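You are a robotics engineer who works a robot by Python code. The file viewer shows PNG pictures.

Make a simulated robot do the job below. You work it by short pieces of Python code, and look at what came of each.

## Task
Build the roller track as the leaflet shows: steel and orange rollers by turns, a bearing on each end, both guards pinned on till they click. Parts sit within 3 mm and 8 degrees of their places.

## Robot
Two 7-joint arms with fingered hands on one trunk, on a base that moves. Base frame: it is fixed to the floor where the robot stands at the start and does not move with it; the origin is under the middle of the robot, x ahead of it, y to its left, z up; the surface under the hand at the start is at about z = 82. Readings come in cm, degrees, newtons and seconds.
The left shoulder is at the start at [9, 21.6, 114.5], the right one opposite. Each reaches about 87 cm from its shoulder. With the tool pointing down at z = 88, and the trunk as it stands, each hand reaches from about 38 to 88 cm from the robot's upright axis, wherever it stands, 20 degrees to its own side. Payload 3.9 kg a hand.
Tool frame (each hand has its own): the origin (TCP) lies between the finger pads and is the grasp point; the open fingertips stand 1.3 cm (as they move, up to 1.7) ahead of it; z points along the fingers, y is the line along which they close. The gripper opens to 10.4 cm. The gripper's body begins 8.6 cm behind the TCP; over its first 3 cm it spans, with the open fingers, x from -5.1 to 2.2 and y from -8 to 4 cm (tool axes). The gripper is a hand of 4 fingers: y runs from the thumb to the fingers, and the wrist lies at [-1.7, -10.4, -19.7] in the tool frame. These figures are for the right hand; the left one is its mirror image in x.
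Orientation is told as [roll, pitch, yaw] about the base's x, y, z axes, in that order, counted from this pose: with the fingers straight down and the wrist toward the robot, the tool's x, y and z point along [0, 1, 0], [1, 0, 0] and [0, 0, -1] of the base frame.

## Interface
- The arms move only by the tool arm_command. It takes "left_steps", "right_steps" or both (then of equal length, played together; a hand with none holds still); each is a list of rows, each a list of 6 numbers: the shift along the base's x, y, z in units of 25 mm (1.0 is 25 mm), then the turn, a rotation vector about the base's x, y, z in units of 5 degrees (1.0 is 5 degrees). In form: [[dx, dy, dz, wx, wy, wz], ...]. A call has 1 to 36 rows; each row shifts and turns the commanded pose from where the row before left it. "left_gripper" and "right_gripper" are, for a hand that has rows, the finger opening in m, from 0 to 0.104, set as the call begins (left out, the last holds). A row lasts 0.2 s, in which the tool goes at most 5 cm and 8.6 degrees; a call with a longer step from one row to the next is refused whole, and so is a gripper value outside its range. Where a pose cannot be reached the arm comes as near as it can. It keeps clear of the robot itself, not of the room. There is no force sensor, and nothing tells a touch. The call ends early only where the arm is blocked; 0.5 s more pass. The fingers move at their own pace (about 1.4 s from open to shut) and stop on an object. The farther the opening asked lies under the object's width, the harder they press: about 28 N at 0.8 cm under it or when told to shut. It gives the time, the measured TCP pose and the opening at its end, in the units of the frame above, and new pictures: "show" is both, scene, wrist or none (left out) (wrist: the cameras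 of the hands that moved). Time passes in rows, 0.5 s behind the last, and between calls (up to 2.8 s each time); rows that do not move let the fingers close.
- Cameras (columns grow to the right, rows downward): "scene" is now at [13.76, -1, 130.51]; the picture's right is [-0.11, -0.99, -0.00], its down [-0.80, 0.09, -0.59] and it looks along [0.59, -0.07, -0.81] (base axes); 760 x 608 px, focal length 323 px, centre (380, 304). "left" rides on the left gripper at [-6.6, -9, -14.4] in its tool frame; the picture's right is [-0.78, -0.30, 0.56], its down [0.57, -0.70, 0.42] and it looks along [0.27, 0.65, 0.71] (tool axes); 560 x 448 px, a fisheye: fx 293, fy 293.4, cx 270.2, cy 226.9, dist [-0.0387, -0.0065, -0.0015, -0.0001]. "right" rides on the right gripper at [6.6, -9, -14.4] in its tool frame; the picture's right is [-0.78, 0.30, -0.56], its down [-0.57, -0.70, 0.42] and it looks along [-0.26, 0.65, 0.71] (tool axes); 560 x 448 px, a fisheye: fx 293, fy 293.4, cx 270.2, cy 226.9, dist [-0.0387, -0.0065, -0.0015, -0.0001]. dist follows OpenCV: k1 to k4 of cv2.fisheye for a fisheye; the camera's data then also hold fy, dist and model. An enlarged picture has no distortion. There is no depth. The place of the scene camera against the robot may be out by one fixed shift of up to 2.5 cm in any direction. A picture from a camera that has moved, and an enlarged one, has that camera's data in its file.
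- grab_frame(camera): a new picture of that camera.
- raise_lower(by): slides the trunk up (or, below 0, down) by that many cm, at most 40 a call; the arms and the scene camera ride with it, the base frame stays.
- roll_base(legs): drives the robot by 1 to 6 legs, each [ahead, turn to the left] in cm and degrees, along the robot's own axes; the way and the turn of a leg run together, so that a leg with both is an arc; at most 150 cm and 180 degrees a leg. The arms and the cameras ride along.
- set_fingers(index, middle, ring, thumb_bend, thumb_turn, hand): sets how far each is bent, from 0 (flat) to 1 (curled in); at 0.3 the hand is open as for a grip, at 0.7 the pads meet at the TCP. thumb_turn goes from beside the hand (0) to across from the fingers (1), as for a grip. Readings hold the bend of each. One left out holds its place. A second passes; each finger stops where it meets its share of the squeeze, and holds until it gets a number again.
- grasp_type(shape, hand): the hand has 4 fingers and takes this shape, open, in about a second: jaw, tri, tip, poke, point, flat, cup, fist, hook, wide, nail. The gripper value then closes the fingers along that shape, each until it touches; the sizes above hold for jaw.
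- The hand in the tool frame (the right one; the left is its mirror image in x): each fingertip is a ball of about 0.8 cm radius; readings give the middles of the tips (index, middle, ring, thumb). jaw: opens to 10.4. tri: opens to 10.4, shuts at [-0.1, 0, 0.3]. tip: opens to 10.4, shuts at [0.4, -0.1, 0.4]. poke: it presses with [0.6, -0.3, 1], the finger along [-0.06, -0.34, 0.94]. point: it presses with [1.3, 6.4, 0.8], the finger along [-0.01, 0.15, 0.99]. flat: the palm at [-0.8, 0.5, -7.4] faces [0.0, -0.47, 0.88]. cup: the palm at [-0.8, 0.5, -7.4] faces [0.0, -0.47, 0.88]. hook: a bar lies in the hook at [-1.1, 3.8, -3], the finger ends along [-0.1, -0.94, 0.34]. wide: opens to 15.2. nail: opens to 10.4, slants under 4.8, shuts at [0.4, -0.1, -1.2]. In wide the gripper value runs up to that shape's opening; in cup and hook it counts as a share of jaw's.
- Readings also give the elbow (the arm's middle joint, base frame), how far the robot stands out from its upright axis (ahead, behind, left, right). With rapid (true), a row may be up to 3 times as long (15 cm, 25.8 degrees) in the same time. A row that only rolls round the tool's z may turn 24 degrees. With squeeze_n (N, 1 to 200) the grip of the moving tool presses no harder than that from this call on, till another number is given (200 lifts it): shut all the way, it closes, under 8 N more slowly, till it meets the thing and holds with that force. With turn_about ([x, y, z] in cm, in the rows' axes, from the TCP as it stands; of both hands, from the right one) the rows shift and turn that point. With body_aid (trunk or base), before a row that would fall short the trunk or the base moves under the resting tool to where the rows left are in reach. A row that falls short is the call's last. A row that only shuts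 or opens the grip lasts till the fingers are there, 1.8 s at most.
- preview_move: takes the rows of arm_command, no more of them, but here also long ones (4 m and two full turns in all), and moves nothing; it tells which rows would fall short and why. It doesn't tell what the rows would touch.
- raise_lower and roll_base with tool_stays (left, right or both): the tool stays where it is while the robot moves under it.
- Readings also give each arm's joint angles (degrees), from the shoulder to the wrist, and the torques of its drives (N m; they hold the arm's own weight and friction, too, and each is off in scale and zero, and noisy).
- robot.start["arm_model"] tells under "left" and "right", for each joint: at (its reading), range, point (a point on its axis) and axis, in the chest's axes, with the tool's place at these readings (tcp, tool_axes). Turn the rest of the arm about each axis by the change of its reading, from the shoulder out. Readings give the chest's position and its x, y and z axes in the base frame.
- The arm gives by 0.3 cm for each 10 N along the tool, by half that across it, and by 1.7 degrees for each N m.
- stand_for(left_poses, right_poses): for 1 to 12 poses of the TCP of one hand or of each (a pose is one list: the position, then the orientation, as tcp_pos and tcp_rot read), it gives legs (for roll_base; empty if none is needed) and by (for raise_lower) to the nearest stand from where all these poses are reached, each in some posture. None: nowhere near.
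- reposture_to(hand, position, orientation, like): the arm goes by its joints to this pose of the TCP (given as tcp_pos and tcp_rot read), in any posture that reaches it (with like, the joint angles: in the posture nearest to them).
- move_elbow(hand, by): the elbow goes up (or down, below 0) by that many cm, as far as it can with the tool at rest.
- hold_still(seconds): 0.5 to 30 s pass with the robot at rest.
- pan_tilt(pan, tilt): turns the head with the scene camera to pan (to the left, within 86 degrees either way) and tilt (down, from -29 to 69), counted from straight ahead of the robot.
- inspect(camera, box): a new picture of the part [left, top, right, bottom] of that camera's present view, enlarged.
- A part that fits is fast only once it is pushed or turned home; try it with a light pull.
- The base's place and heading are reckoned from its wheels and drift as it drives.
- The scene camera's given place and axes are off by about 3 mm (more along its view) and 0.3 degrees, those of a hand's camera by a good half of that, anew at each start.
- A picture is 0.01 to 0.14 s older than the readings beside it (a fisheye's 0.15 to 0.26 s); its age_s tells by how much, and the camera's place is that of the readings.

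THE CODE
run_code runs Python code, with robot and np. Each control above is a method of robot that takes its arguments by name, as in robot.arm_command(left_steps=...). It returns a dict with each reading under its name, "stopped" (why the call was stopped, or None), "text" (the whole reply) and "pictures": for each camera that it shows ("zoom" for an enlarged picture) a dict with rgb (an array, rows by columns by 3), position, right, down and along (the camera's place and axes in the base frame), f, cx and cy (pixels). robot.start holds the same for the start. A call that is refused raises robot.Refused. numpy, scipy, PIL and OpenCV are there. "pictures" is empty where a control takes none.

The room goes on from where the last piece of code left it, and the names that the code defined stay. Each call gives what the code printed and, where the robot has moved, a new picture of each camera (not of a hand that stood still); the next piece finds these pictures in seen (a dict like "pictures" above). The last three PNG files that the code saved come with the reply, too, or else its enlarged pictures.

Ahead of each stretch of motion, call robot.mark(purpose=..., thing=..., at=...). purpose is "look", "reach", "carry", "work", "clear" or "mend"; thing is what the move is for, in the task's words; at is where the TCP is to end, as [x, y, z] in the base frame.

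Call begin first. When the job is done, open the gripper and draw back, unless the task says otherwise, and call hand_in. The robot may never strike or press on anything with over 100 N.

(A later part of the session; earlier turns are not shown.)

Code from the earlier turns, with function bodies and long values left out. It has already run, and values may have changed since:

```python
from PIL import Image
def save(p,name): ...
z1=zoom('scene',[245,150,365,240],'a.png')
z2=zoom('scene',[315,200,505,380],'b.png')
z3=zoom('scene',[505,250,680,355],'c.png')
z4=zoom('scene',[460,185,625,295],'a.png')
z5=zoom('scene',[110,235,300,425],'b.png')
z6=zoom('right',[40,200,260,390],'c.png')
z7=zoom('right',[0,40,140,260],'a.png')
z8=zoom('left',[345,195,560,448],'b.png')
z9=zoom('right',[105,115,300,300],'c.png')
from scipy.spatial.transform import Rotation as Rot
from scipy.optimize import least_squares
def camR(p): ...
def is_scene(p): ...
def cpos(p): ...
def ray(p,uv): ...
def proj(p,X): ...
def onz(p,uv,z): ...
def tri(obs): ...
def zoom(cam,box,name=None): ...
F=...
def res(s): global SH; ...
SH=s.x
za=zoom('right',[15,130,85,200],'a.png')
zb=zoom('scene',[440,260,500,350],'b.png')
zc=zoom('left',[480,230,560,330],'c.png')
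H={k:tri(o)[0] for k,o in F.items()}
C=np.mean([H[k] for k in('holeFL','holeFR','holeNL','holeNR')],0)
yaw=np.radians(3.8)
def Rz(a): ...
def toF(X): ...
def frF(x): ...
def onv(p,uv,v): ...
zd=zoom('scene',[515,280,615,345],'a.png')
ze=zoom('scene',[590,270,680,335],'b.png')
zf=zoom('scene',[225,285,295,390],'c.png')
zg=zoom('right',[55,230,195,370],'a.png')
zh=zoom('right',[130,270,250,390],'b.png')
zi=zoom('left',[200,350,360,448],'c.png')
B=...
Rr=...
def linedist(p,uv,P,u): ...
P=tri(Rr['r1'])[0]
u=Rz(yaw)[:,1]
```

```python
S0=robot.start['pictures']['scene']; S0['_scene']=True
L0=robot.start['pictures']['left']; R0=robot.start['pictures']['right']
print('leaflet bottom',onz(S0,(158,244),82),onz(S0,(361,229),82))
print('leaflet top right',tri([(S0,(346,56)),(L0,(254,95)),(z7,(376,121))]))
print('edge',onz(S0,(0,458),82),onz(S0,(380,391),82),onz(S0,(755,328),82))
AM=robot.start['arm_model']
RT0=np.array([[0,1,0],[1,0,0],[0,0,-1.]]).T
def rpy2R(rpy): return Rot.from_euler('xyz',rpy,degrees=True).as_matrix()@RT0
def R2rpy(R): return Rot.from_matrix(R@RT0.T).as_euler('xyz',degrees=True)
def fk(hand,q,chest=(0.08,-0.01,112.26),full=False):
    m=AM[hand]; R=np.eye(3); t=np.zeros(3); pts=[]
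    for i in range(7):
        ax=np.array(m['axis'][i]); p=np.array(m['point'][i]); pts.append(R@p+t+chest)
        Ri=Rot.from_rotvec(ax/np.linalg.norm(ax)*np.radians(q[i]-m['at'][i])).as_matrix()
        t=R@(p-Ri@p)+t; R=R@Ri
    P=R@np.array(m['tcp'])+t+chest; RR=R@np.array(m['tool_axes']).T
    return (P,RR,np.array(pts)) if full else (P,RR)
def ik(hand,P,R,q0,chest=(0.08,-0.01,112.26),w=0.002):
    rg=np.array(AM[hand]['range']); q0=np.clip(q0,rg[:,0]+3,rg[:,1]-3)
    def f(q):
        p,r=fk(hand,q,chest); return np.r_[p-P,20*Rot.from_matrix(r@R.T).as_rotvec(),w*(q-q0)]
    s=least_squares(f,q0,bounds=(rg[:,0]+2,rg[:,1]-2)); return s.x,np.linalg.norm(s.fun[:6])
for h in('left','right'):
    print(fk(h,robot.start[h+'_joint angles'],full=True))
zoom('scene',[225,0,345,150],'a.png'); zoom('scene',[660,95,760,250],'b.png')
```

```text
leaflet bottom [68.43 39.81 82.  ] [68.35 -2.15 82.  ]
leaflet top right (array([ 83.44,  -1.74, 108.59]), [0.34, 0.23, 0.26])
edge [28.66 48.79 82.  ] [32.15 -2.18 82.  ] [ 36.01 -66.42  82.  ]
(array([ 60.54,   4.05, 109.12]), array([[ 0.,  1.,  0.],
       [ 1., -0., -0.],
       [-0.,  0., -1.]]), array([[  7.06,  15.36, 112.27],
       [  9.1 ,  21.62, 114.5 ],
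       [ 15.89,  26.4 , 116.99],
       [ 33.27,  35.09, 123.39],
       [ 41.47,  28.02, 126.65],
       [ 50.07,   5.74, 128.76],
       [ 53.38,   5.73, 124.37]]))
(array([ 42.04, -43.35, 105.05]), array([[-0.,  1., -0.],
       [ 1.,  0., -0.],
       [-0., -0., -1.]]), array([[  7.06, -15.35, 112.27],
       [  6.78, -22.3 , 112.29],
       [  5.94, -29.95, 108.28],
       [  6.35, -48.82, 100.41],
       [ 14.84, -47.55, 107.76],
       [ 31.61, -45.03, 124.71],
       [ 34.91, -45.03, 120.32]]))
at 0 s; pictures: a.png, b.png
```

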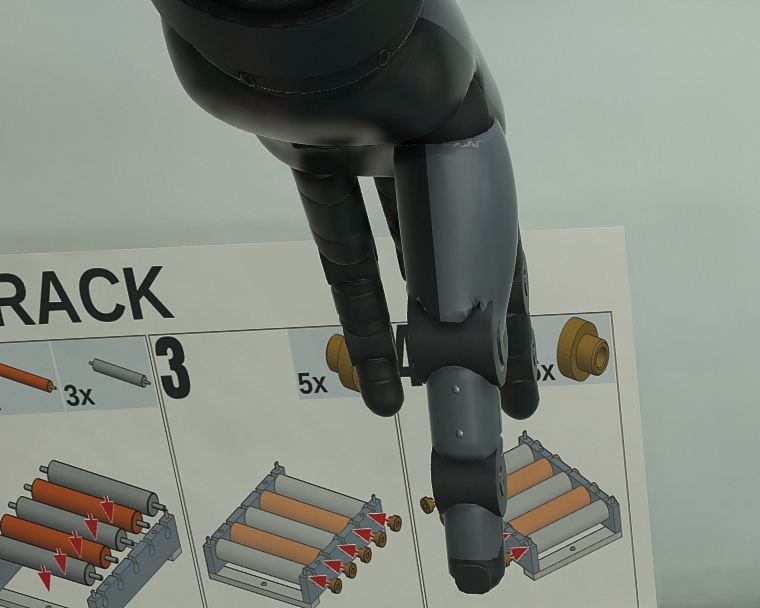

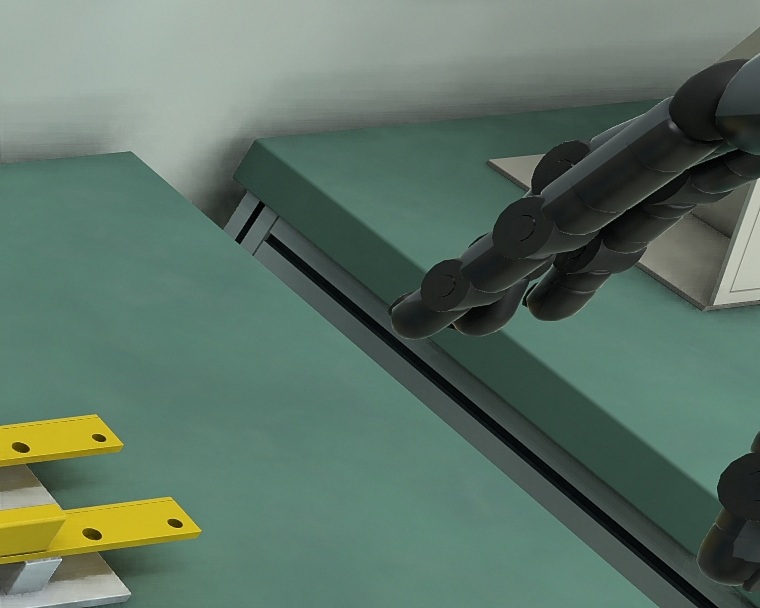

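```python
ST=robot.start
CMD={h:(np.array(ST[h+'_tcp_pos'],float),rpy2R(ST[h+'_tcp_rot'])) for h in('left','right')}
def RF(roll=0,pitch=0,yw=0):
    # tool orientation: roll, pitch, yaw counted in the frame's own axes
    return Rz(yaw)@rpy2R([roll,pitch,yw])
def rows_direct(h,wps,start=None):
    P,R=start if start is not None else CMD[h]; out=[]
    for P2,R2 in wps:
        out.append(list((np.array(P2)-P)/2.5)+list(np.degrees(Rot.from_matrix(R2@R.T).as_rotvec())/5)); P,R=np.array(P2),R2
    return out
def prev(h,wps):
    r=robot.preview_move(**{h+'_steps':rows_direct(h,wps)}); return r
w=[]
for u in(-11.2,0.4,11.9):
    w+=[(frF([u,31.9,93]),RF()),(frF([u,31.9,84.4]),RF()),(frF([u,31.9,93]),RF()),(frF([u,0,93]),RF()),(frF([u,0,86.7]),RF()),(frF([u,0,93]),RF())]
r=prev('left',w); print(r)
w=[]
for u,b in((-11.2,(39,-30.7)),(0,(39.2,-49.9)),(11.2,(45,-49.6))):
    w+=[([b[0],b[1],92],RF(-45)),([b[0],b[1],84],RF(-45)),([b[0],b[1],92],RF(-45)),(frF([u,-16,90]),RF(45)),(frF([u,-11.5,86.7]),RF(45)),(frF([u,-16,90]),RF(45))]
r=prev('right',w); print(r['text'])
```

```text
{'stopped': None, 'text': 'left hand would fall short: row 4, 5, 6, 7, 10, 11, 12, 13, 14, 16, 17, 18 (row 4: joint 1, 2 at its end (1 is at the shoulder); short by 14.8 cm and 0.0 degrees; another posture of the arm reaches the last pose; with body_aid the robot looks for a place from which the rows are in reach)\nleft fingertips at the last pose, as now bent (base frame): [[67.6, -7.2, 92.7], [67.5, -4.9, 92.6], [67.4, -2.5, 93.0], [55.6, -6.8, 92.9]]', 'left hand would fall short': 'row 4, 5, 6, 7, 10, 11, 12, 13, 14, 16, 17, 18 (row 4: joint 1, 2 at its end (1 is at the shoulder); short by 14.8 cm and 0.0 degrees; another posture of the arm reaches the last pose; with body_aid the robot looks for a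 place from which the rows are in reach)', 'left fingertips at the last pose, as now bent (base frame)': [[67.6, -7.2, 92.7], [67.5, -4.9, 92.6], [67.4, -2.5, 93.0], [55.6, -6.8, 92.9]], 'pictures': {}}
right hand would fall short: row 1, 2, 3, 4, 7 (row 1: joint 4 at its end (1 is at the shoulder); short by 13.9 cm and 34.0 degrees; another posture of the arm reaches the last pose; with body_aid the robot looks for a place from which the rows are in reach)
right fingertips at the last pose, as now bent (base frame): [[67.8, -21.0, 90.7], [68.0, -22.5, 89.0], [68.0, -24.5, 87.6], [56.0, -22.7, 90.0]]
at 0 s; pictures: scene
```

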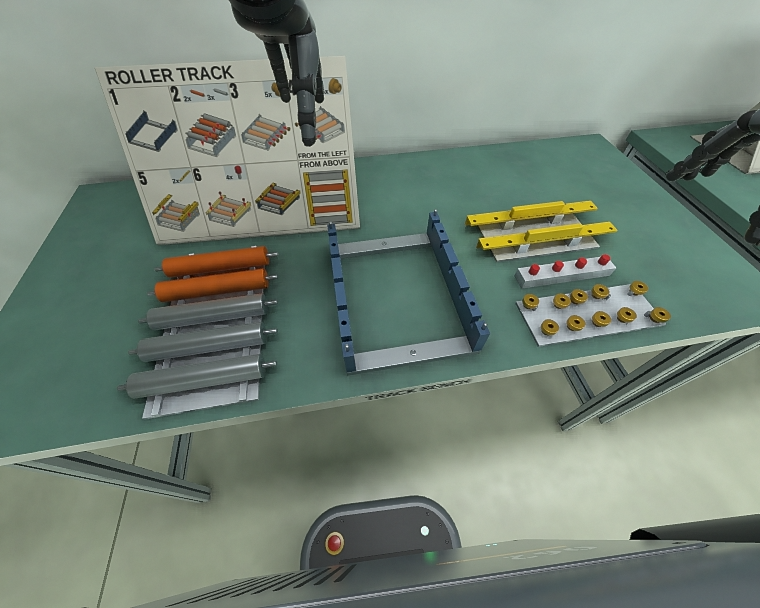

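```python
import time
def rod(ax,a):
    K=np.array([[0,-ax[2],ax[1]],[ax[2],0,-ax[0]],[-ax[1],ax[0],0]])
    return np.eye(3)+np.sin(a)[:,None,None]*K+(1-np.cos(a))[:,None,None]*(K@K)
def fkv(hand,Q):
    m=AM[hand]; n=len(Q); R=np.tile(np.eye(3),(n,1,1)); t=np.zeros((n,3)); pts=[];axs=[]
    for i in range(7):
        ax=np.array(m['axis'][i]); ax=ax/np.linalg.norm(ax); p=np.array(m['point'][i])
        pts.append(R@p+t); axs.append(R@ax)
        Ri=rod(ax,np.radians(Q[:,i]-m['at'][i]))
        t=np.einsum('nij,nj->ni',R,p-Ri@p)+t; R=R@Ri
    return R@np.array(m['tcp'])+t, R@np.array(m['tool_axes']).T, np.stack(pts,1), np.stack(axs,1)
def ikall(hand,P,R,chest=(0.08,0,112.26),hd=0,n=60,Q=None,it=60):
    rg=np.array(AM[hand]['range']); Rb=Rz(np.radians(hd))
    P=Rb.T@(np.array(P)-chest); R=Rb.T@R
    if Q is None: Q=np.random.default_rng(0).uniform(rg[:,0]*.8,rg[:,1]*.8,(n,7))
    Q=np.array(Q,float)
    for k in range(it):
        p,r,pts,axs=fkv(hand,Q)
        e=np.c_[P-p,20*Rot.from_matrix(R@r.transpose(0,2,1)).as_rotvec()]
        J=np.concatenate([np.cross(axs,p[:,None]-pts),20*axs],2).transpose(0,2,1)
        Jp=J.transpose(0,2,1)@np.linalg.inv(J@J.transpose(0,2,1)+np.eye(6)*(4 if k<it-10 else .01))
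        g=(np.exp(-(Q-rg[:,0])/12)-np.exp(-(rg[:,1]-Q)/12))*(0.3 if k<it-10 else 0)
        dq=np.einsum('nij,nj->ni',Jp,e)+g-np.einsum('nij,nj->ni',Jp@J,g)
        dq/=np.maximum(1,np.abs(dq).max(1,keepdims=True)/.35)
        Q=np.clip(Q+np.degrees(dq),rg[:,0],rg[:,1])
    ok=np.linalg.norm(e,axis=1)<.1
    mg=np.minimum(Q-rg[:,0],rg[:,1]-Q).min(1)
    return Q[ok],mg[ok],(pts[ok]@Rb.T+chest)
def summ(hand,P,R,**k):
    Q,mg,pts=ikall(hand,P,R,**k); out={}
    for q,m,pt in zip(Q,mg,pts):
        key=('+' if q[5]>0 else '-')
        if key not in out or m>out[key][0]: out[key]=(m,q,pt[3])
    return out
poses={
'Lpick_n':('left',frF([-11.2,31.9,84.4]),RF()),
'Lplace_n':('left',frF([-11.2,0,86.7]),RF()),
'Lplace_f':('left',frF([11.2,0,86.7]),RF()),
'Rb_pick':('right',[39,-30.7,84],RF(-45)),
'Rb_pick5':('right',[39,-50,84],RF(-45)),
'Rb_ins_n':('right',frF([-11.2,-12,86.7]),RF(45)),
'Rb_ins_f':('right',frF([11.2,-12,86.7]),RF(45)),
'Rb_pick+':('right',[44,-30,84],RF(45)),
'Rb_insL_n':('right',frF([-11.2,12,86.7]),RF(-45)),
'Rb_insL_f':('right',frF([11.2,12,86.7]),RF(-45)),
'Lb_pick':('left',[45,-42.6,84],RF(45)),
'Lb_pickY':('left',[45,-42.6,84],RF(45,0,-90)),
'Lb_ins_n':('left',frF([-11.2,12,86.7]),RF(-45)),
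'Lb_ins_f':('left',frF([11.2,12,86.7]),RF(-45)),
'Lg_pick':('left',[57.5,-38.7,86.5],RF()),
'Lg_placeR':('left',frF([0,-10,89.5]),RF(0,0,-90)),
'Rg_pick':('right',[64.5,-38.7,86.5],RF()),
'Rg_placeL':('right',frF([0,10,89.5]),RF(0,0,90)),
'Rg_placeR':('right',frF([0,-10,89.5]),RF(0,0,-90)),
'Rg_pick180':('right',[57.5,-38.7,86.5],RF(0,0,180)),
'Rg_placeR90':('right',frF([0,-10,89.5]),RF(0,0,90)),
}
t0=time.time()
for k,(h,P,R) in poses.items():
    o=summ(h,P,R)
    print(k,' | '.join(f"{s} m{v[0]:.0f} {np.round(v[1]).astype(int)} el{np.round(v[2]).astype(int)}" for s,v in sorted(o.items())))
print(time.time()-t0)
```

```text
Lpick_n + m0 [ -33  112   19  144 -130   51  -99] el[ 10  49 122]
Lplace_n + m31 [ 127   22 -109  113 -103   62  -55] el[ 32  16 131] | - m12 [ 82  30 -91 132  43 -99 124] el[ 38  26 111]
Lplace_f + m49 [  95   30  -92   77 -115   65  -99] el[ 38  24 118] | - m45 [ 90  32 -95  97  52 -70 100] el[ 38  26 115]
Rb_pick + m3 [ 109   70 -131  141 -144   89  -96] el[ 28 -41 125] | - m7 [-25   5 -25 137 -48 -77  -8] el[ -3 -23  85]
Rb_pick5 + m6 [  -5  125  -28  134 -158   53 -114] el[ 10 -47 127] | - m10 [ 105  -12  134  134  -17  -59 -151] el[ 35  -8 115]
Rb_ins_n + m14 [-45  93   3 130 -24  10 144] el[  3 -51 115] | - m17 [ -27  127   -6  127 -129  -18  -81] el[ 13 -46 127]
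Rb_ins_f + m41 [  71   79 -102   98   11   13  131] el[ 24 -47 115] | - m41 [ 17  24   1 103  58 -72  26] el[ 19 -33  88]
Rb_pick+ + m34 [-31  90  -7 110 -20  27 138] el[  4 -51 112] | - m22 [-33  87  11 122 126 -28   1] el[  3 -51 112]
Rb_insL_n + m24 [ 127    1 -110   94  -89   90  -90] el[ 31  -7 127] | - m26 [ 130    3 -110  116   92  -89  110] el[ 30  -7 128]
Rb_insL_f + m25 [ 104    2 -104   52 -115   88 -125] el[ 36 -10 117] | - m27 [ 105    4 -114   75   70  -88   76] el[ 36 -11 118]
Lb_pick 
Lb_pickY 
Lb_ins_n + m3 [ -19   33   -9  141 -138   56 -134] el[ 0 38 88]
Lb_ins_f + m47 [  37   57  -43   97 -112   33 -123] el[ 24  44 101] | - m33 [ 64  69 -90 111  13 -18 132] el[ 27  45 111]
Lg_pick 
Lg_placeR + m34 [ 107   28 -113   79  -26   30  127] el[ 37  22 122] | - m49 [ 99  31 -92  95 106 -35  -8] el[ 38  24 120]
Rg_pick + m15 [ 96  -8 126  97 133  68  91] el[ 36 -12 113] | - m48 [ 25  57 -16  96  51 -67  19] el[ 20 -45  99]
Rg_placeL + m46 [ 83  53 -88  92 -55  48 126] el[ 34 -36 116] | - m33 [ 46  33 -39 111  78 -82 -26] el[ 30 -33  97]
Rg_placeR + m25 [ 112   50 -117   97  -85   90  -34] el[ 33 -32 127] | - m9 [ 128   43 -131  119  106  -76  163] el[ 31 -27 133]
Rg_pick180 + m11 [ 96   9 125  54  51 104 -48] el[ 38 -20 115] | - m5 [  89    8  124   33 -119 -110  152] el[ 38 -20 111]
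Rg_placeR90 + m50 [ 58  75 -66  94 -55  65 105] el[ 24 -47 112] | - m32 [ 77  80 -78 112 128 -57 -59] el[ 24 -46 118]
3.620657444000244
at 0 s; pictures: none, as the robot has not moved
```

```python
def ikbatch(hand,Ps,Rs,Q,it=45):
    rg=np.array(AM[hand]['range']); Q=np.array(Q,float)
    for k in range(it):
        p,r,pts,axs=fkv(hand,Q)
        e=np.c_[Ps-p,20*Rot.from_matrix(Rs@r.transpose(0,2,1)).as_rotvec()]
        J=np.concatenate([np.cross(axs,p[:,None]-pts),20*axs],2).transpose(0,2,1)
        Jp=J.transpose(0,2,1)@np.linalg.inv(J@J.transpose(0,2,1)+np.eye(6)*(4 if k<it-8 else .01))
        g=(np.exp(-(Q-rg[:,0])/12)-np.exp(-(rg[:,1]-Q)/12))*(0.3 if k<it-8 else 0)
        dq=np.einsum('nij,nj->ni',Jp,e)+g-np.einsum('nij,nj->ni',Jp@J,g)
        dq/=np.maximum(1,np.abs(dq).max(1,keepdims=True)/.35)
        Q=np.clip(Q+np.degrees(dq),rg[:,0],rg[:,1])
    ok=np.linalg.norm(e,axis=1)<.1
    return Q,np.where(ok,np.minimum(Q-rg[:,0],rg[:,1]-Q).min(1),-9)
stands=[(bx,by,hd,cz) for bx in(0,-6,-12) for by in(0,-8,-16) for hd in(0,-12,-24) for cz in(104,112,120,128)]
seeds=np.array([[98,55,-68,87,-104,81,-125],[37,57,-43,97,-112,33,-123],[25,57,-16,96,51,-67,19],[90,32,-95,97,52,-70,100],[58,75,-66,94,-55,65,105],[71,79,-102,98,11,13,131],[46,33,-39,111,78,-82,-26.]])
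def scan(h,P,R,stands):
    Ps=[];Rs=[]
    for bx,by,hd,cz in stands:
        Rb=Rz(np.radians(hd)); Ps.append(Rb.T@(np.array(P)-[bx,by,cz])); Rs.append(Rb.T@R)
    n=len(seeds); Q,m=ikbatch(h,np.repeat(Ps,n,0),np.repeat(Rs,n,0),np.tile(seeds,(len(stands),1)))
    return m.reshape(-1,n).max(1)
poses['Lpick_f']=('left',frF([11.9,31.9,84.4]),RF())
poses['Lb_pickY']=('left',[44.4,-38.3,84],RF(45,0,-90))
poses['Lb_pickD']=('left',[44.4,-38.3,84],RF(45,0,-135))
poses['Lb_pick45']=('left',[44.4,-38.3,84],RF(45,0,-45))
poses['Lb_pick']=('left',[44.4,-38.3,84],RF(45,0,0))
t0=time.time(); MM={k:scan(*v,stands) for k,v in poses.items()}; print(time.time()-t0)
keys=list(MM); print(keys)
base=['Lpick_n','Lpick_f','Lplace_n','Lplace_f','Rb_pick','Rb_pick5','Rb_ins_n','Rb_ins_f','Rg_pick','Rg_placeL']
for name,ks in(('left does left',base+['Lb_pickD','Lb_ins_n','Lb_ins_f']),('left does left Y',base+['Lb_pickY','Lb_ins_n','Lb_ins_f']),('right does left',base+['Rb_pick+','Rb_insL_n','Rb_insL_f'])):
    sc=np.min([MM[k] for k in ks],0); print(name)
    for i in np.argsort(-sc)[:6]: print(stands[i],round(sc[i]),[int(MM[k][i]) for k in keys])
```

```text
18.665703058242798
['Lpick_n', 'Lplace_n', 'Lplace_f', 'Rb_pick', 'Rb_pick5', 'Rb_ins_n', 'Rb_ins_f', 'Rb_pick+', 'Rb_insL_n', 'Rb_insL_f', 'Lb_pick', 'Lb_pickY', 'Lb_ins_n', 'Lb_ins_f', 'Lg_pick', 'Lg_placeR', 'Rg_pick', 'Rg_placeL', 'Rg_placeR', 'Rg_pick180', 'Rg_placeR90', 'Lpick_f', 'Lb_pickD', 'Lb_pick45']
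left does left
(-6, -16, 0, 128) 26 [31, 25, 48, 25, 34, 39, 56, 48, -9, -9, -9, 29, 39, 60, -9, 57, 56, 29, 23, -9, 59, 68, 38, 2]
(-12, -16, 0, 120) 25 [36, 29, 51, 29, 29, 40, 43, 42, -9, -9, -9, 33, 35, 57, -9, 50, 55, 24, 21, -9, 46, 62, 39, 8]
(-12, -8, 0, 120) 22 [29, 33, 49, 25, 31, 33, 49, 46, 12, -9, -9, 17, 34, 52, -9, 47, 55, 44, 23, -9, 48, 59, 22, -9]
(-12, -8, 0, 112) 21 [24, 35, 54, 29, 20, 22, 54, 37, 17, -9, -9, 24, 26, 56, -9, 50, 52, 48, 22, -9, 44, 50, 29, -9]
(-6, -8, -12, 128) 21 [20, 26, 48, 29, 42, 40, 40, 56, -9, -9, -9, 28, 31, 58, -9, 51, 46, 23, 23, -9, 45, 55, 40, -9]
(-12, -8, 0, 104) 21 [23, 34, 52, 24, 20, 29, 56, 32, 22, -9, -9, 29, 22, 55, -9, 48, 56, 47, 22, -9, 44, 54, 34, -9]
left does left Y
(-6, -16, 0, 128) 26 [31, 25, 48, 25, 34, 39, 56, 48, -9, -9, -9, 29, 39, 60, -9, 57, 56, 29, 23, -9, 59, 68, 38, 2]
(-12, -16, 0, 120) 25 [36, 29, 51, 29, 29, 40, 43, 42, -9, -9, -9, 33, 35, 57, -9, 50, 55, 24, 21, -9, 46, 62, 39, 8]
(-12, -8, 0, 112) 21 [24, 35, 54, 29, 20, 22, 54, 37, 17, -9, -9, 24, 26, 56, -9, 50, 52, 48, 22, -9, 44, 50, 29, -9]
(-6, -8, -12, 128) 21 [20, 26, 48, 29, 42, 40, 40, 56, -9, -9, -9, 28, 31, 58, -9, 51, 46, 23, 23, -9, 45, 55, 40, -9]
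(-12, -8, 0, 104) 21 [23, 34, 52, 24, 20, 29, 56, 32, 22, -9, -9, 29, 22, 55, -9, 48, 56, 47, 22, -9, 44, 54, 34, -9]
(-6, -16, 0, 120) 20 [27, 19, 50, 25, 20, 28, 54, 35, -9, -9, -9, 34, 26, 55, 7, 49, 53, 39, 21, -9, 57, 59, 45, 11]
right does left
(0, 0, 0, 128) 13 [12, 30, 43, 27, 34, 35, 60, 51, 15, 13, -9, -9, 24, 54, -9, 37, 63, 53, 28, -9, 60, 48, 6, -9]
(-6, 0, 0, 120) 12 [12, 37, 44, 21, 27, 27, 59, 47, 23, 11, -9, -9, 21, 54, -9, 43, 59, 55, 26, -9, 50, 50, 9, -9]
(-6, 0, 0, 112) 8 [7, 37, 49, 12, 17, 17, 55, 37, 27, 22, -9, 7, 12, 45, -9, 47, 51, 50, 23, -9, 45, 42, 18, -9]
(-6, 0, 0, 104) 7 [7, 35, 46, 7, 17, 14, 50, 31, 28, 27, -9, 14, 7, 44, -9, 50, 54, 46, 21, -9, 46, 35, 23, -9]
(0, 0, 0, 120) 3 [2, 34, 48, 14, 20, 22, 53, 35, 19, 22, -9, 2, 12, 51, -9, 47, 53, 46, 25, 9, 54, 38, 16, -9]
(0, -8, 0, 112) 2 [1, 15, 44, 11, 3, 12, 40, 18, 16, 7, -9, 24, 5, 34, -9, 38, 42, 40, 23, 9, 50, 32, 37, -9]
at 0 s; pictures: none, as the robot has not moved
```

```python
stands=[(bx,by,hd,cz) for bx in(-6,-9,-12) for by in(-6,-10,-14) for hd in(4,-4) for cz in(112,117,122)]
poses['Lb_pickY']=('left',[39.5,-39.9,84],RF(45,0,-100))
poses['Lb_pickY2']=('left',[44.4,-38.3,84],RF(45,0,-110))
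poses['pinL_n']=('right',frF([-8.4,10,90]),RF(0,0,45))
poses['pinL_f']=('right',frF([8.4,10,90]),RF(0,0,45))
ks=base+['Lb_pickY','Lb_pickY2','Lb_ins_n','Lb_ins_f','Rg_placeR','pinL_n','pinL_f','Lg_pick']
MM={k:scan(*poses[k],stands) for k in ks}
sc=np.min([MM[k] for k in ks if k not in('Lg_pick','Rg_placeR')],0); print(ks)
for i in np.argsort(-sc)[:10]: print(stands[i],round(sc[i]),[int(MM[k][i]) for k in ks])
def pl(k): return [float(x) for x in np.r_[poses[k][1],R2rpy(poses[k][2])]]
r=robot.stand_for(left_poses=[pl(k) for k in ks if poses[k][0]=='left' and k!='Lg_pick'],right_poses=[pl(k) for k in ks if poses[k][0]=='right'])
print(r['text'])
```

```text
['Lpick_n', 'Lpick_f', 'Lplace_n', 'Lplace_f', 'Rb_pick', 'Rb_pick5', 'Rb_ins_n', 'Rb_ins_f', 'Rg_pick', 'Rg_placeL', 'Lb_pickY', 'Lb_pickY2', 'Lb_ins_n', 'Lb_ins_f', 'Rg_placeR', 'pinL_n', 'pinL_f', 'Lg_pick']
(-12, -10, -4, 117) 27 [26, 55, 31, 52, 30, 28, 29, 45, 53, 33, 31, 35, 29, 59, 23, 43, 28, -9]
(-9, -14, 4, 122) 26 [33, 62, 27, 50, 26, 25, 34, 50, 58, 44, 26, 29, 35, 53, 23, 40, 40, -9]
(-12, -14, 4, 122) 25 [38, 57, 29, 49, 28, 30, 38, 47, 60, 38, 25, 27, 40, 51, 22, 44, 33, -9]
(-9, -10, -4, 122) 25 [25, 60, 27, 50, 27, 31, 40, 45, 56, 36, 28, 32, 30, 59, 21, 41, 32, -9]
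(-12, -6, -4, 117) 23 [23, 53, 36, 52, 26, 30, 31, 47, 51, 41, 23, 27, 27, 56, 23, 38, 37, -9]
(-12, -14, 4, 117) 23 [34, 58, 34, 52, 27, 22, 34, 50, 55, 42, 28, 31, 26, 54, 20, 42, 38, -9]
(-12, -10, -4, 112) 23 [24, 50, 29, 53, 30, 22, 28, 55, 53, 36, 35, 36, 25, 56, 24, 41, 32, -9]
(-9, -14, -4, 122) 22 [29, 62, 25, 50, 28, 30, 39, 42, 54, 27, 35, 38, 31, 60, 19, 45, 22, -9]
(-6, -14, 4, 122) 22 [28, 60, 26, 50, 24, 21, 28, 57, 56, 48, 26, 30, 30, 55, 23, 41, 45, -9]
(-9, -14, -4, 117) 21 [25, 56, 21, 51, 28, 23, 34, 45, 55, 32, 36, 41, 24, 54, 18, 41, 27, -9]
legs: [[0.0, -63.4], [16.77, 0.0], [0.0, 63.4]]
by: 10.0
at 0 s; pictures: scene
```

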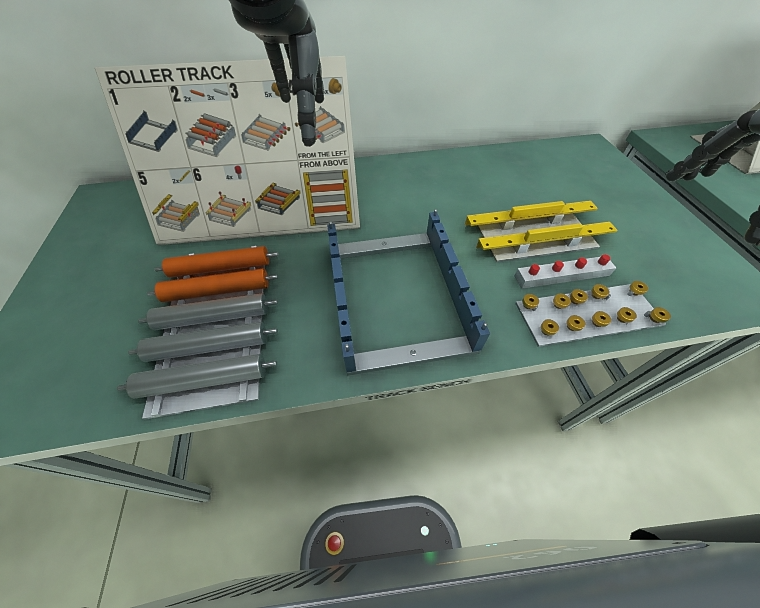

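```python
robot.mark(purpose='reach',thing='first steel roller (stand from which all parts are in reach)',at=[50.5,-9,116])
r=robot.raise_lower(by=7)
r=robot.roll_base(legs=[[0,47],[-15,0],[0,-48]])
print(r['text'])
```

```text
time: 7.3
left_tcp_pos: [50.2, -8.34, 115.96]
left_tcp_rot: [-0.1, 0.0, -1.4]
left_gripper_width: 10.38
left_shape: jaw
left_bend: [0.3, 0.3, 0.3, 0.3, 0.98]
left_fingertips: [[-1.24, 5.93, 0.33], [1.11, 6.03, 0.43], [3.43, 5.93, 0.05], [0.0, -6.06, 0.21]]
left_joint angles: [98.3, 55.0, -68.6, 87.4, -103.6, 81.2, -125.1]
left_joint torques: [12.03, 3.95, 7.78, -4.57, 0.12, -0.49, 0.04]
left_elbow: [23.57, 23.21, 130.38]
right_tcp_pos: [30.77, -55.28, 112.04]
right_tcp_rot: [0.0, 0.1, -1.3]
right_gripper_width: 10.4
right_shape: jaw
right_bend: [0.3, 0.3, 0.3, 0.3, 0.98]
right_fingertips: [[1.24, 5.97, 0.31], [-1.12, 6.01, 0.41], [-3.48, 6.05, -0.04], [-0.07, -5.98, 0.09]]
right_joint angles: [-7.9, 62.2, 42.3, 133.5, 73.4, -98.7, 21.2]
right_joint torques: [7.67, 9.33, 5.35, 1.63, -1.34, 0.73, 0.0]
right_elbow: [-5.22, -60.21, 107.22]
trunk travel left (down, up): [-64.4, 29.6]
robot x, y, heading: [-10.53, -11.26, -1.4]
stands out: [68.2, 23.5, 41.8, 56.1]
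chest position: [-10.25, -11.09, 119.23]
chest axes: [[0.9998, -0.0221, -0.0001], [0.0221, 0.9998, -0.0004], [0.0002, 0.0004, 1.0]]
head pan, tilt: [-6.4, 53.9]
at 7 s; pictures: scene, right, left
```

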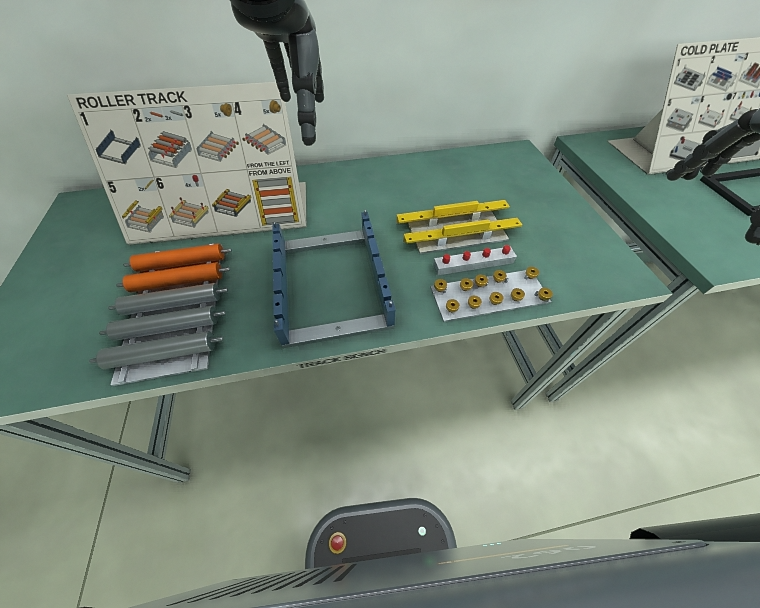

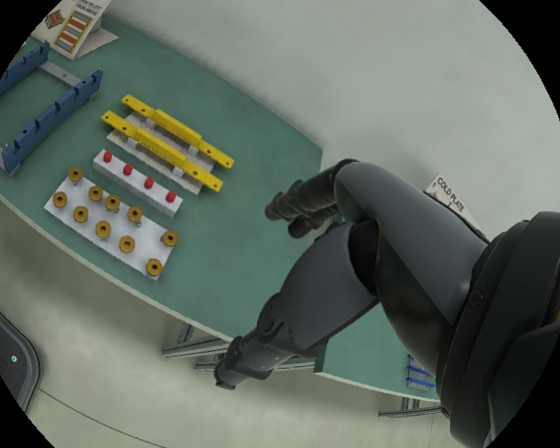

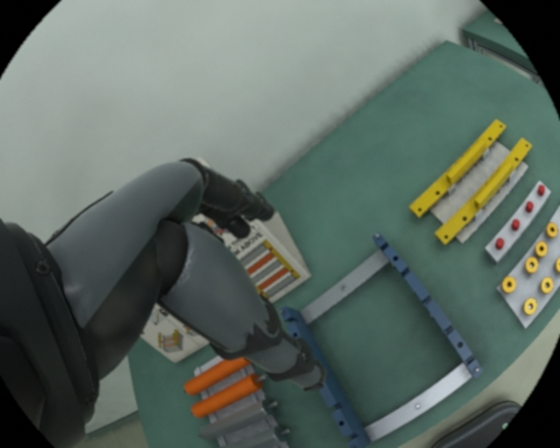

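```python
from PIL import ImageDraw
from scipy import ndimage as ndi
ST=r
CMD={h:(np.array(ST[h+'_tcp_pos'],float),rpy2R(ST[h+'_tcp_rot'])) for h in('left','right')}
_zoom0=zoom
def zoom(cam,box,name=None):
    p=_zoom0(cam,box,name); p['_cam']=cam; return p
def curpic(cam):
    p=robot.grab_frame(camera=cam)['pictures'][cam]; p['_scene']=(cam=='scene'); p['_cam']=cam; return p
PIC={c:curpic(c) for c in('scene','left','right')}
def look(cam,X,half=None,name=None,cm=None):
    p=PIC[cam]; uv=proj(p,X); Hh,W=p['rgb'].shape[:2]
    if cm is not None: half=cm*p['f']/np.linalg.norm(np.array(X)-cpos(p))
    hx=half*(1.25 if cam=='scene' else 1)
    b=[max(0,uv[0]-hx),max(0,uv[1]-half),min(W,uv[0]+hx),min(Hh,uv[1]+half)]
    return zoom(cam,b,name)
def darkblob(p,X,rcm=0.45,search=1.0,show=False):
    uv=proj(p,X); c=camR(p).T@(np.array(X)-cpos(p)); s=p['f']/c[2]
    g=ndi.gaussian_filter(p['rgb'].astype(float).max(2),1)
    R=int(search*s*1.3)+3; x0,y0=int(uv[0])-R,int(uv[1])-R
    if x0<0 or y0<0 or x0+2*R>g.shape[1] or y0+2*R>g.shape[0]: return None
    w=g[y0:y0+2*R,x0:x0+2*R]; sm=ndi.gaussian_filter(w,rcm*s*.4)
    yy,xx=np.mgrid[:2*R,:2*R]; return x0,y0,w
y1=zoom('scene',[262,205,405,350],'a.png')
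y2=zoom('left',[340,220,495,448],'b.png')
y3=zoom('right',[30,60,190,230],'c.png')
for p in (y1,y2,y3):
    print(p['_cam'],{k:np.round(proj(p,H[k])).astype(int).tolist() for k in H if k[0]!='g' or p is y3})
```

```text
scene {'studFL': [134, 72], 'studFR': [514, 24], 'studNL': [139, 485], 'studNR': [620, 407], 'scrF': [344, 142], 'scrN': [399, 513], 'holeFL': [140, 148], 'holeFR': [531, 94], 'holeNL': [145, 411], 'holeNR': [597, 340]}
left {'studFL': [20, 83], 'studFR': [109, 15], 'studNL': [107, 272], 'studNR': [272, 188], 'scrF': [77, 62], 'scrN': [183, 217], 'holeFL': [33, 106], 'holeFR': [129, 36], 'holeNL': [88, 222], 'holeNR': [228, 142]}
right {'studFL': [57, -16], 'studFR': [323, 172], 'studNL': [-560, 14], 'studNR': [3, 304], 'scrF': [208, 156], 'scrN': [-142, 270], 'holeFL': [-3, 5], 'holeFR': [287, 199], 'holeNL': [-367, 31], 'holeNR': [91, 284], 'g2a': [416, 271], 'g2b': [458, 300], 'g2c': [594, 392], 'g2d': [626, 414], 'g1a': [374, 303], 'g1b': [421, 333], 'g1c': [570, 429], 'g1d': [607, 453]}
at 7 s; pictures: a.png, b.png, c.png
```

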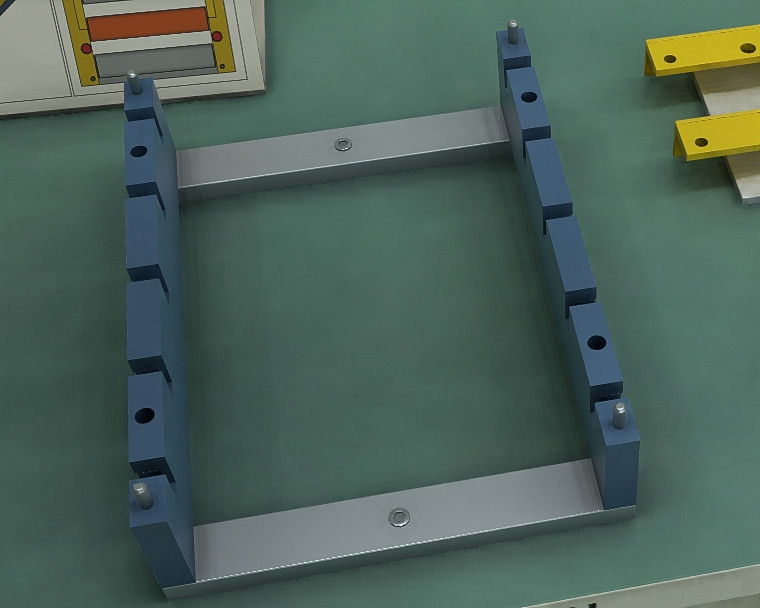

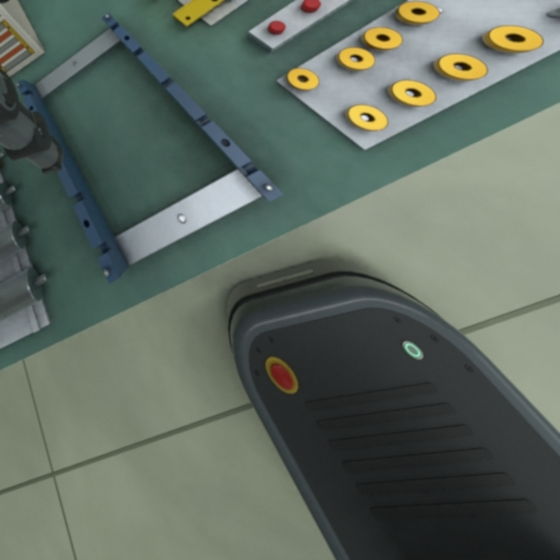

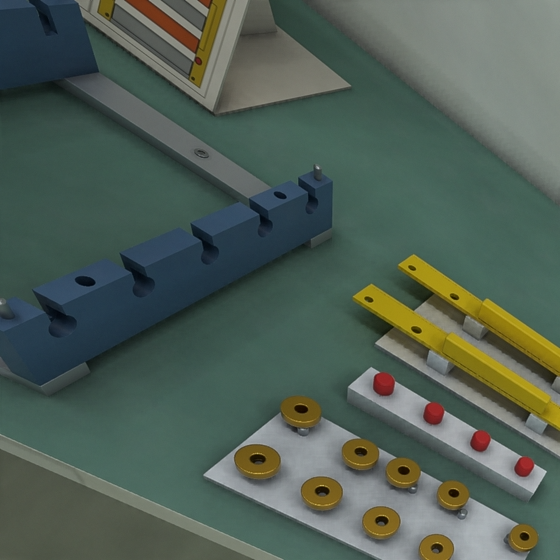

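```python
def refine(p,uv,rad):
    # centroid of the dark blob near uv
    g=ndi.gaussian_filter(p['rgb'].astype(float).max(2),.7); R=int(rad*2)+2
    x0,y0=int(round(uv[0]))-R,int(round(uv[1]))-R
    if x0<0 or y0<0 or x0+2*R+1>g.shape[1] or y0+2*R+1>g.shape[0]: return None
    w=g[y0:y0+2*R+1,x0:x0+2*R+1]; yy,xx=np.mgrid[-R:R+1,-R:R+1]; rr=np.hypot(xx,yy)
    lo=np.percentile(w[rr<rad*.7],30); hi=np.percentile(w[(rr>rad)&(rr<rad*1.8)],75)
    m=w<(lo+hi)/2; lab,n=ndi.label(m); c=lab[rr<rad*.6]; c=c[c>0]
    if len(c)==0: return None
    mm=lab==np.bincount(c).argmax()
    if mm[0].any() or mm[-1].any() or mm[:,0].any() or mm[:,-1].any(): return None
    return np.array([x0+R+xx[mm].mean(),y0+R+yy[mm].mean()])
def hole_obs(cam,X,cm=2.5,r=0.45):
    p=look(cam,X,cm=cm); uv=proj(p,X); c=camR(p).T@(np.array(X)-cpos(p))
    rad=np.max([np.linalg.norm(proj(p,np.array(X)+d)-uv) for d in([r,0,0],[0,r,0],[r*.7,r*.7,0],[r*.7,-r*.7,0])])
    # start from darkest compact spot nearby
    g=p['rgb'].astype(float).max(2); d=ndi.gaussian_filter(g,rad*.45)-ndi.gaussian_filter(g,rad*1.2)
    yy,xx=np.mgrid[:g.shape[0],:g.shape[1]]; d[np.hypot(xx-uv[0],yy-uv[1])>rad*1.3]=1e3
    j=np.unravel_index(d.argmin(),d.shape); o=refine(p,(j[1],j[0]),rad)
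    return p,o,uv,rad
def montage(items,name,n=4,size=250):
    ims=[]
    for p,pts,c,half in items:
        im=Image.fromarray(p['rgb']).crop((int(c[0]-half),int(c[1]-half),int(c[0]-half)+int(2*half),int(c[1]-half)+int(2*half))).resize((size,size),Image.BICUBIC); d=ImageDraw.Draw(im)
        for q,col in pts:
            if q is None: continue
            x=(q[0]+.5-int(c[0]-half))*size/int(2*half); y=(q[1]+.5-int(c[1]-half))*size/int(2*half); d.line([x-5,y,x+5,y],fill=col); d.line([x,y-5,x,y+5],fill=col)
        ims.append(im)
    M=Image.new('RGB',(size*min(n,len(ims)),size*((len(ims)+n-1)//n)))
    for i,im in enumerate(ims): M.paste(im,(size*(i%n),size*(i//n)))
    M.save(name)
OBS1=[];items=[]
for cam in('scene','left','right'):
    for k in('holeFL','holeFR','holeNL','holeNR','g1a','g1b','g1c','g1d','g2a','g2b','g2c','g2d'):
        uv=proj(PIC[cam],H[k])
        if not(10<uv[0]<PIC[cam]['rgb'].shape[1]-10 and 10<uv[1]<PIC[cam]['rgb'].shape[0]-6): continue
        p,o,uv,rad=hole_obs(cam,H[k],r=.45 if k[-1] not in'ad' else .35)
        items.append((p,[(o,'red'),(uv,'cyan')],uv,rad*3)); OBS1.append((k,p,o))
montage(items,'a.png',n=6,size=170); print([(k,p['_cam'],o is not None) for k,p,o in OBS1])
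```

```text
[('holeFL', 'scene', True), ('holeFR', 'scene', True), ('holeNL', 'scene', True), ('holeNR', 'scene', True), ('g1a', 'scene', True), ('g1b', 'scene', True), ('g1c', 'scene', True), ('g1d', 'scene', True), ('g2a', 'scene', True), ('g2b', 'scene', True), ('g2c', 'scene', True), ('g2d', 'scene', True), ('holeFL', 'left', True), ('holeFR', 'left', True), ('holeNL', 'left', True), ('holeNR', 'left', True), ('g1a', 'left', True), ('g1b', 'left', True), ('g1c', 'left', True), ('g1d', 'left', True), ('g2a', 'left', True), ('g2b', 'left', True), ('g2c', 'left', True), ('g2d', 'left', True), ('holeFL', 'right', True), ('holeFR', 'right', True), ('holeNR', 'right', True), ('g1a', 'right', True), ('g1b', 'right', True), ('g1c', 'right', True), ('g1d', 'right', True), ('g2a', 'right', True), ('g2b', 'right', True), ('g2c', 'right', True), ('g2d', 'right', True)]
at 7 s; pictures: a.png
```

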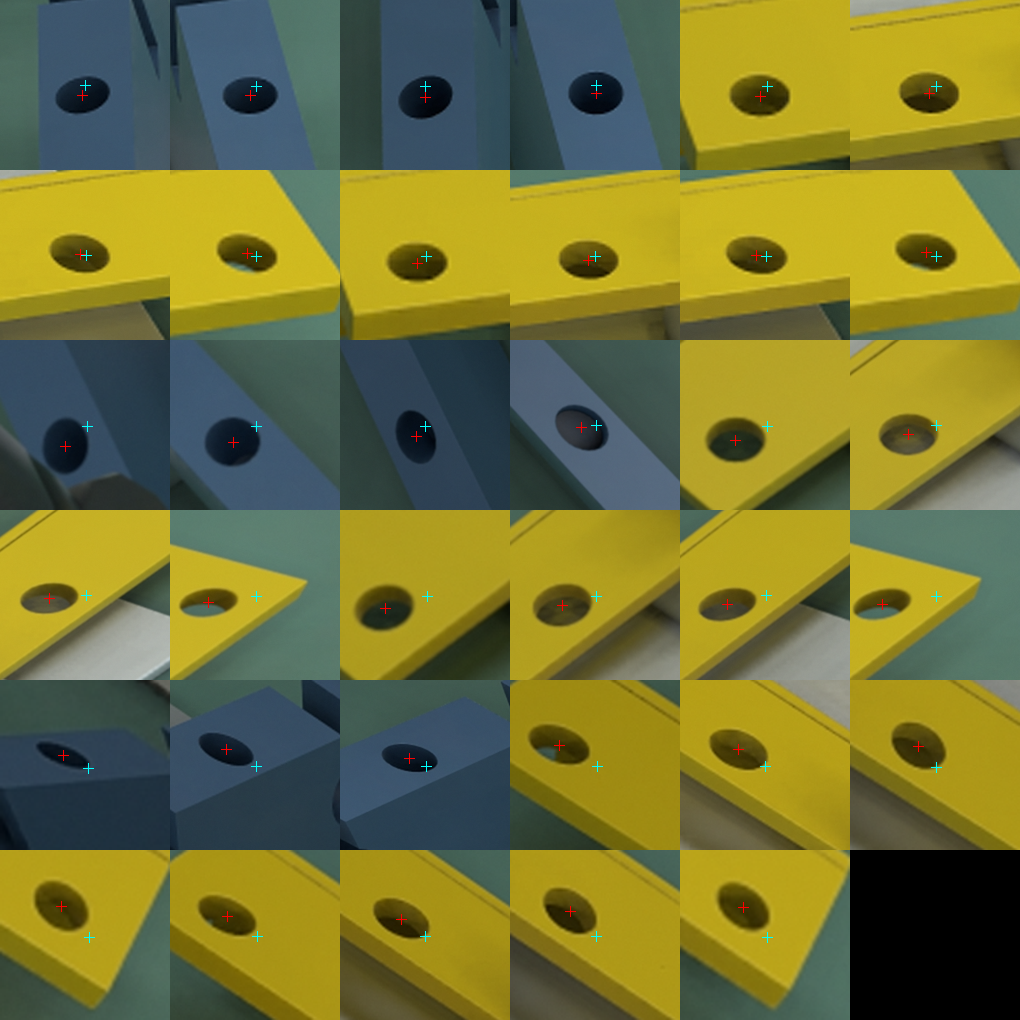

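```python
for p in (z1,z2,z3,z4,z5,zb,zd,ze,zf,S0): p['_cam']='scene'
for p in (z6,z7,z9,za,zg,zh,R0): p['_cam']='right'
for p in (z8,zc,zi,L0): p['_cam']='left'
CC={'scene':np.r_[SH,0,0,0],'left':np.zeros(6),'right':np.zeros(6)}
def camR0(p):
    if '_R' not in p:
        R=np.array([p['right'],p['down'],p['along']],float).T; U,_,V=np.linalg.svd(R); p['_R']=U@V
    return p['_R']
def camR(p):
    R=camR0(p)@Rot.from_rotvec(np.radians(CC[p['_cam']][3:])).as_matrix()
    if '_d' in p: R=Rot.from_rotvec(np.radians(p['_d'][3:])).as_matrix()@R
    return R
def cpos(p):
    c=CC[p['_cam']][:3]
    return np.array(p['position'],float)+(c if p['_cam']=='scene' else camR0(p)@c)+(p['_d'][:3] if '_d' in p else 0)
# shots: lists of (name,picture,pixel) taken from one camera pose, with the epoch
SHOTS=[]
for cam in('scene','left','right'):
    o0=[]
    for k,o in F.items():
        if k.startswith('stud') or k.startswith('scr'): continue
        for p,uv in o:
            if p['_cam']==cam:
                rad=np.linalg.norm(proj(p,H[k]+[.3,.3,0])-proj(p,H[k])); rad=max(rad,np.linalg.norm(proj(p,H[k]+[.3,-.3,0])-proj(p,H[k])))
                q=refine(p,uv,rad)
                if q is not None and np.linalg.norm(q-uv)<3: o0.append((k,p,q+.5))
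    SHOTS.append((0,o0)); SHOTS.append((1,[(k,p,o+.5) for k,p,o in OBS1 if p['_cam']==cam and o is not None]))
gk=['g1a','g1b','g1c','g1d','g2a','g2b','g2c','g2d']
C0=C.copy(); yaw0=yaw
x_init=np.r_[C0[:2],3.8,C0[:2],3.8,88.3,8.4,10,85.25,np.ravel([toF(H[k])[:2] for k in gk]),CC['scene'],np.zeros(12)]
def unpack(x):
    M={'holeFL':[x[7],x[8],x[6]],'holeFR':[x[7],-x[8],x[6]],'holeNL':[-x[7],x[8],x[6]],'holeNR':[-x[7],-x[8],x[6]]}
    for i,k in enumerate(gk): M[k]=[x[10+2*i],x[11+2*i],x[9]]
    return M
def ba_res(x,verbose=False):
    M=unpack(x); CC['scene']=x[26:32]; CC['left']=x[32:38]; CC['right']=x[38:44]; out=[]
    for j,(ep,obs) in enumerate(SHOTS):
        d=x[44+6*j:50+6*j]; e=x[3*ep:3*ep+3]; o=[]
        for k,p,uv in obs:
            p['_d']=d; X=Rz(np.radians(e[2]))@M[k]+[e[0],e[1],0]
            oo,dd=ray(p,uv); o+=list(np.cross(X-oo,dd))
            del p['_d']
        if verbose and obs: print(ep,obs[0][1]['_cam'],len(obs),'rms',np.sqrt(np.mean(np.square(o))*3).round(3),d)
        out+=list(np.array(o)/.02)+list(d[:3]/.05)+list(d[3:]/.07)
    out+=list(x[26:29]/2)+list(x[29:32]/.2)+list(x[32:35]/.12)+list(x[35:38]/.12)+list(x[38:41]/.12)+list(x[41:44]/.12)
    return np.array(out)
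def runBA():
    global XB,C,yaw,MF
    x0=np.r_[XB,np.zeros(44+6*len(SHOTS)-len(XB))]
    s=least_squares(ba_res,x0,loss='soft_l1',f_scale=2); XB=s.x; ba_res(XB,True)
    C=np.r_[XB[3:5],XB[6]]; yaw=np.radians(XB[5]); MF=unpack(XB)
    print('frame',XB[:10],'\n',CC)
XB=x_init; runBA(); print({k:np.round(v,2).tolist() for k,v in MF.items()})
```

```text
0 scene 12 rms 0.005 [-0.02 -0.04  0.01 -0.01  0.01 -0.05]
1 scene 12 rms 0.005 [ 0.02  0.04 -0.01  0.03 -0.    0.07]
0 left 4 rms 0.014 [ 0.   -0.   -0.09 -0.01  0.01 -0.04]
1 left 12 rms 0.005 [-0.01  0.    0.07  0.    0.   -0.01]
0 right 11 rms 0.008 [ 0.01  0.05  0.02 -0.   -0.    0.05]
1 right 11 rms 0.008 [-0.   -0.04 -0.01  0.02 -0.01 -0.02]
frame [49.74 -7.2   3.76 49.62 -6.92  4.1  88.55  8.36  9.95 85.46] 
 {'scene': array([ 0.78,  0.63, -1.74, -0.11, -0.25, -0.02]), 'left': array([0.06, 0.06, 0.  , 0.07, 0.09, 0.12]), 'right': array([ 0.05, -0.08, -0.01,  0.08, -0.06, -0.01])}
{'holeFL': [8.36, 9.95, 88.55], 'holeFR': [8.36, -9.95, 88.55], 'holeNL': [-8.36, 9.95, 88.55], 'holeNR': [-8.36, -9.95, 88.55], 'g1a': [6.47, -18.9, 85.46], 'g1b': [6.46, -23.48, 85.46], 'g1c': [6.46, -40.2, 85.46], 'g1d': [6.47, -44.78, 85.46], 'g2a': [13.43, -18.91, 85.46], 'g2b': [13.43, -23.48, 85.46], 'g2c': [13.43, -40.21, 85.46], 'g2d': [13.44, -44.79, 85.46]}
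at 7 s; pictures: none, as the robot has not moved
```

```python
from scipy.spatial.transform import Slerp
def overlay(p,lines,name=None,scale=1,col='cyan'):
    im=Image.fromarray(p['rgb']); im=im.resize((int(im.width*scale),int(im.height*scale)),Image.BICUBIC); d=ImageDraw.Draw(im)
    for ln in lines:
        c=col
        if isinstance(ln,tuple): ln,c=ln
        if min((camR(p).T@(np.array(X)-cpos(p)))[2] for X in ln)<.5: continue
        q=[tuple(proj(p,X)*scale-.5) for X in ln]
        if len(q)==1: x,y=q[0]; d.line([x-4,y,x+4,y],fill=c); d.line([x,y-4,x,y+4],fill=c)
        else: d.line(q,fill=c)
    if name: im.save(name)
    return im
def circ(c,ax,r,n=40):
    ax=np.array(ax,float); ax/=np.linalg.norm(ax); a=np.cross(ax,[1,0,.01] if abs(ax[0])<.8 else[0,1,0]); a/=np.linalg.norm(a); b=np.cross(ax,a)
    return [np.array(c)+r*(np.cos(t)*a+np.sin(t)*b) for t in np.linspace(0,2*np.pi,n)]
def cyl(p,A,B,r):
    A=np.array(A,float);B=np.array(B,float); ax=(B-A)/np.linalg.norm(B-A); w=cpos(p)-A; w-=ax*(w@ax); D=np.linalg.norm(w); w/=D; n=np.cross(ax,w)
    s=r/D; out=[circ(A,ax,r),circ(B,ax,r)]
    for sg in(1,-1):
        o=r*(s*w+sg*np.sqrt(1-s*s)*n); out.append([A+o+(B-A)*t for t in np.linspace(0,1,12)])
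    return out
def roller(p,c,ax=None):
    ax=Rz(yaw)[:,1] if ax is None else np.array(ax); c=np.array(c)
    return cyl(p,c-9*ax,c+9*ax,1.8)+cyl(p,c-11*ax,c-9*ax,.4)+cyl(p,c+9*ax,c+11*ax,.4)
def mkrows(h,wps,acc=1.6,start=None):
    # wps: (P,R,speed in cm per row,corner radius); smooth path, sampled into rows
    P0,R0_=start if start is not None else CMD[h]
    K=[(np.array(P0,float),R0_,None,0)]+[(np.array(w[0],float),w[1],w[2] if len(w)>2 else 4.,w[3] if len(w)>3 else 3.) for w in wps]
    L=[max(np.linalg.norm(K[i+1][0]-K[i][0]),np.degrees(Rot.from_matrix(K[i+1][1]@K[i][1].T).magnitude())*4/7.5,1e-4) for i in range(len(K)-1)]
    S=np.r_[0,np.cumsum(L)]; sl=Slerp(S,Rot.from_matrix([k[1] for k in K])); PP=np.array([k[0] for k in K])
    def lin(s): s=min(max(s,0),S[-1]); return np.array([np.interp(s,S,PP[:,j]) for j in range(3)]),sl(s)
    def at(s):
        for i in range(1,len(K)-1):
            r=min(K[i][3],L[i-1]*(.5 if i>1 else .9),L[i]*(.5 if i<len(K)-2 else .9))
            if r>1e-3 and abs(s-S[i])<r:
                t=(s-S[i]+r)/(2*r); a,ra=lin(S[i]-r); b,rb=lin(S[i]); c,rc=lin(S[i]+r)
                va=(ra*rb.inv()).as_rotvec(); vc=(rc*rb.inv()).as_rotvec()
                return (1-t)**2*a+2*t*(1-t)*b+t*t*c,Rot.from_rotvec((1-t)**2*va+t*t*vc)*rb
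        return lin(s)
    ss=np.linspace(0,S[-1],400); ds=ss[1]; v=np.array([K[min(np.searchsorted(S,s,'right'),len(K)-1)][2] for s in ss],float); v[0]=v[-1]=min(.15,v.min())
    for i in range(1,400): v[i]=min(v[i],np.sqrt(v[i-1]**2+2*acc*ds))
    for i in range(398,-1,-1): v[i]=min(v[i],np.sqrt(v[i+1]**2+2*acc*ds))
    T=np.r_[0,np.cumsum(2*ds/(v[1:]+v[:-1]))]; n=max(1,int(np.ceil(T[-1]-.05)))
    pts=[at(np.interp(T[-1]*(i+1)/n,T,ss)) for i in range(n)]; pts=[(a,b.as_matrix()) for a,b in pts]; pts[-1]=(K[-1][0],K[-1][1])
    return rows_direct(h,pts,(P0,R0_)),pts
def meas(h): return np.array(ST[h+'_tcp_pos'],float),rpy2R(ST[h+'_tcp_rot'])
def report(h):
    P,R=meas(h); print(h,'F',toF(P),'err',Rz(yaw).T@(P-CMD[h][0]),np.degrees(Rz(yaw).T@Rot.from_matrix(R@CMD[h][1].T).as_rotvec()),'w',ST[h+'_gripper_width'],'stop',ST['stopped'],'t',ST['time'])
    print('  q',ST[h+'_joint angles'],'tq',ST[h+'_joint torques'],'\n  tips',ST[h+'_fingertips'],'bend',ST[h+'_bend'])
def refresh():
    for c in('scene','left','right'): PIC[c]=curpic(c)
def go(h,wps,grip=None,pre=0,post=0,acc=1.6,check=True,quiet=False,**kw):
    global ST
    rows,pts=mkrows(h,wps,acc) if wps else ([],[CMD[h]])
    rows=[[0.]*6]*pre+[[float(x) for x in r] for r in rows]+[[0.]*6]*post
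    assert len(rows)<=36,len(rows)
    if check and wps:
        t=robot.preview_move(**{h+'_steps':rows})['text']
        if 'fall short' in t: print(t); raise RuntimeError('preview')
    a={h+'_steps':rows}; a.update(kw)
    if grip is not None: a[h+'_gripper']=grip/100
    ST=robot.arm_command(**a); CMD[h]=pts[-1]
    if ST['stopped'] or 'short' in ST['text']: print(ST['text'])
    if not quiet: report(h)
    return ST
RU=[-11.2,-5.4,0.4,6.15,11.9]
p=look('scene',frF([0,32,84.5]),cm=17)
overlay(p,sum([roller(p,frF([u,31.8,84.55])) for u in RU],[]),'a.png',scale=1.5)
w=[]
for u,s in((-11.2,-11.2),(6.15,-5.6),(-5.4,0)):
    w+=[(frF([u,31.9,93]),RF()),(frF([u,31.9,84.4]),RF()),(frF([u,31.9,93]),RF()),(frF([s,0,93]),RF()),(frF([s,0,86.7]),RF()),(frF([s,0,93]),RF())]
print(prev('left',w)['text'])
```

```text
every row is in reach
left fingertips at the last pose, as now bent (base frame): [[55.6, -7.8, 92.7], [55.5, -5.5, 92.7], [55.4, -3.1, 93.1], [43.6, -7.4, 92.9]]
at 7 s; pictures: scene, a.png
```

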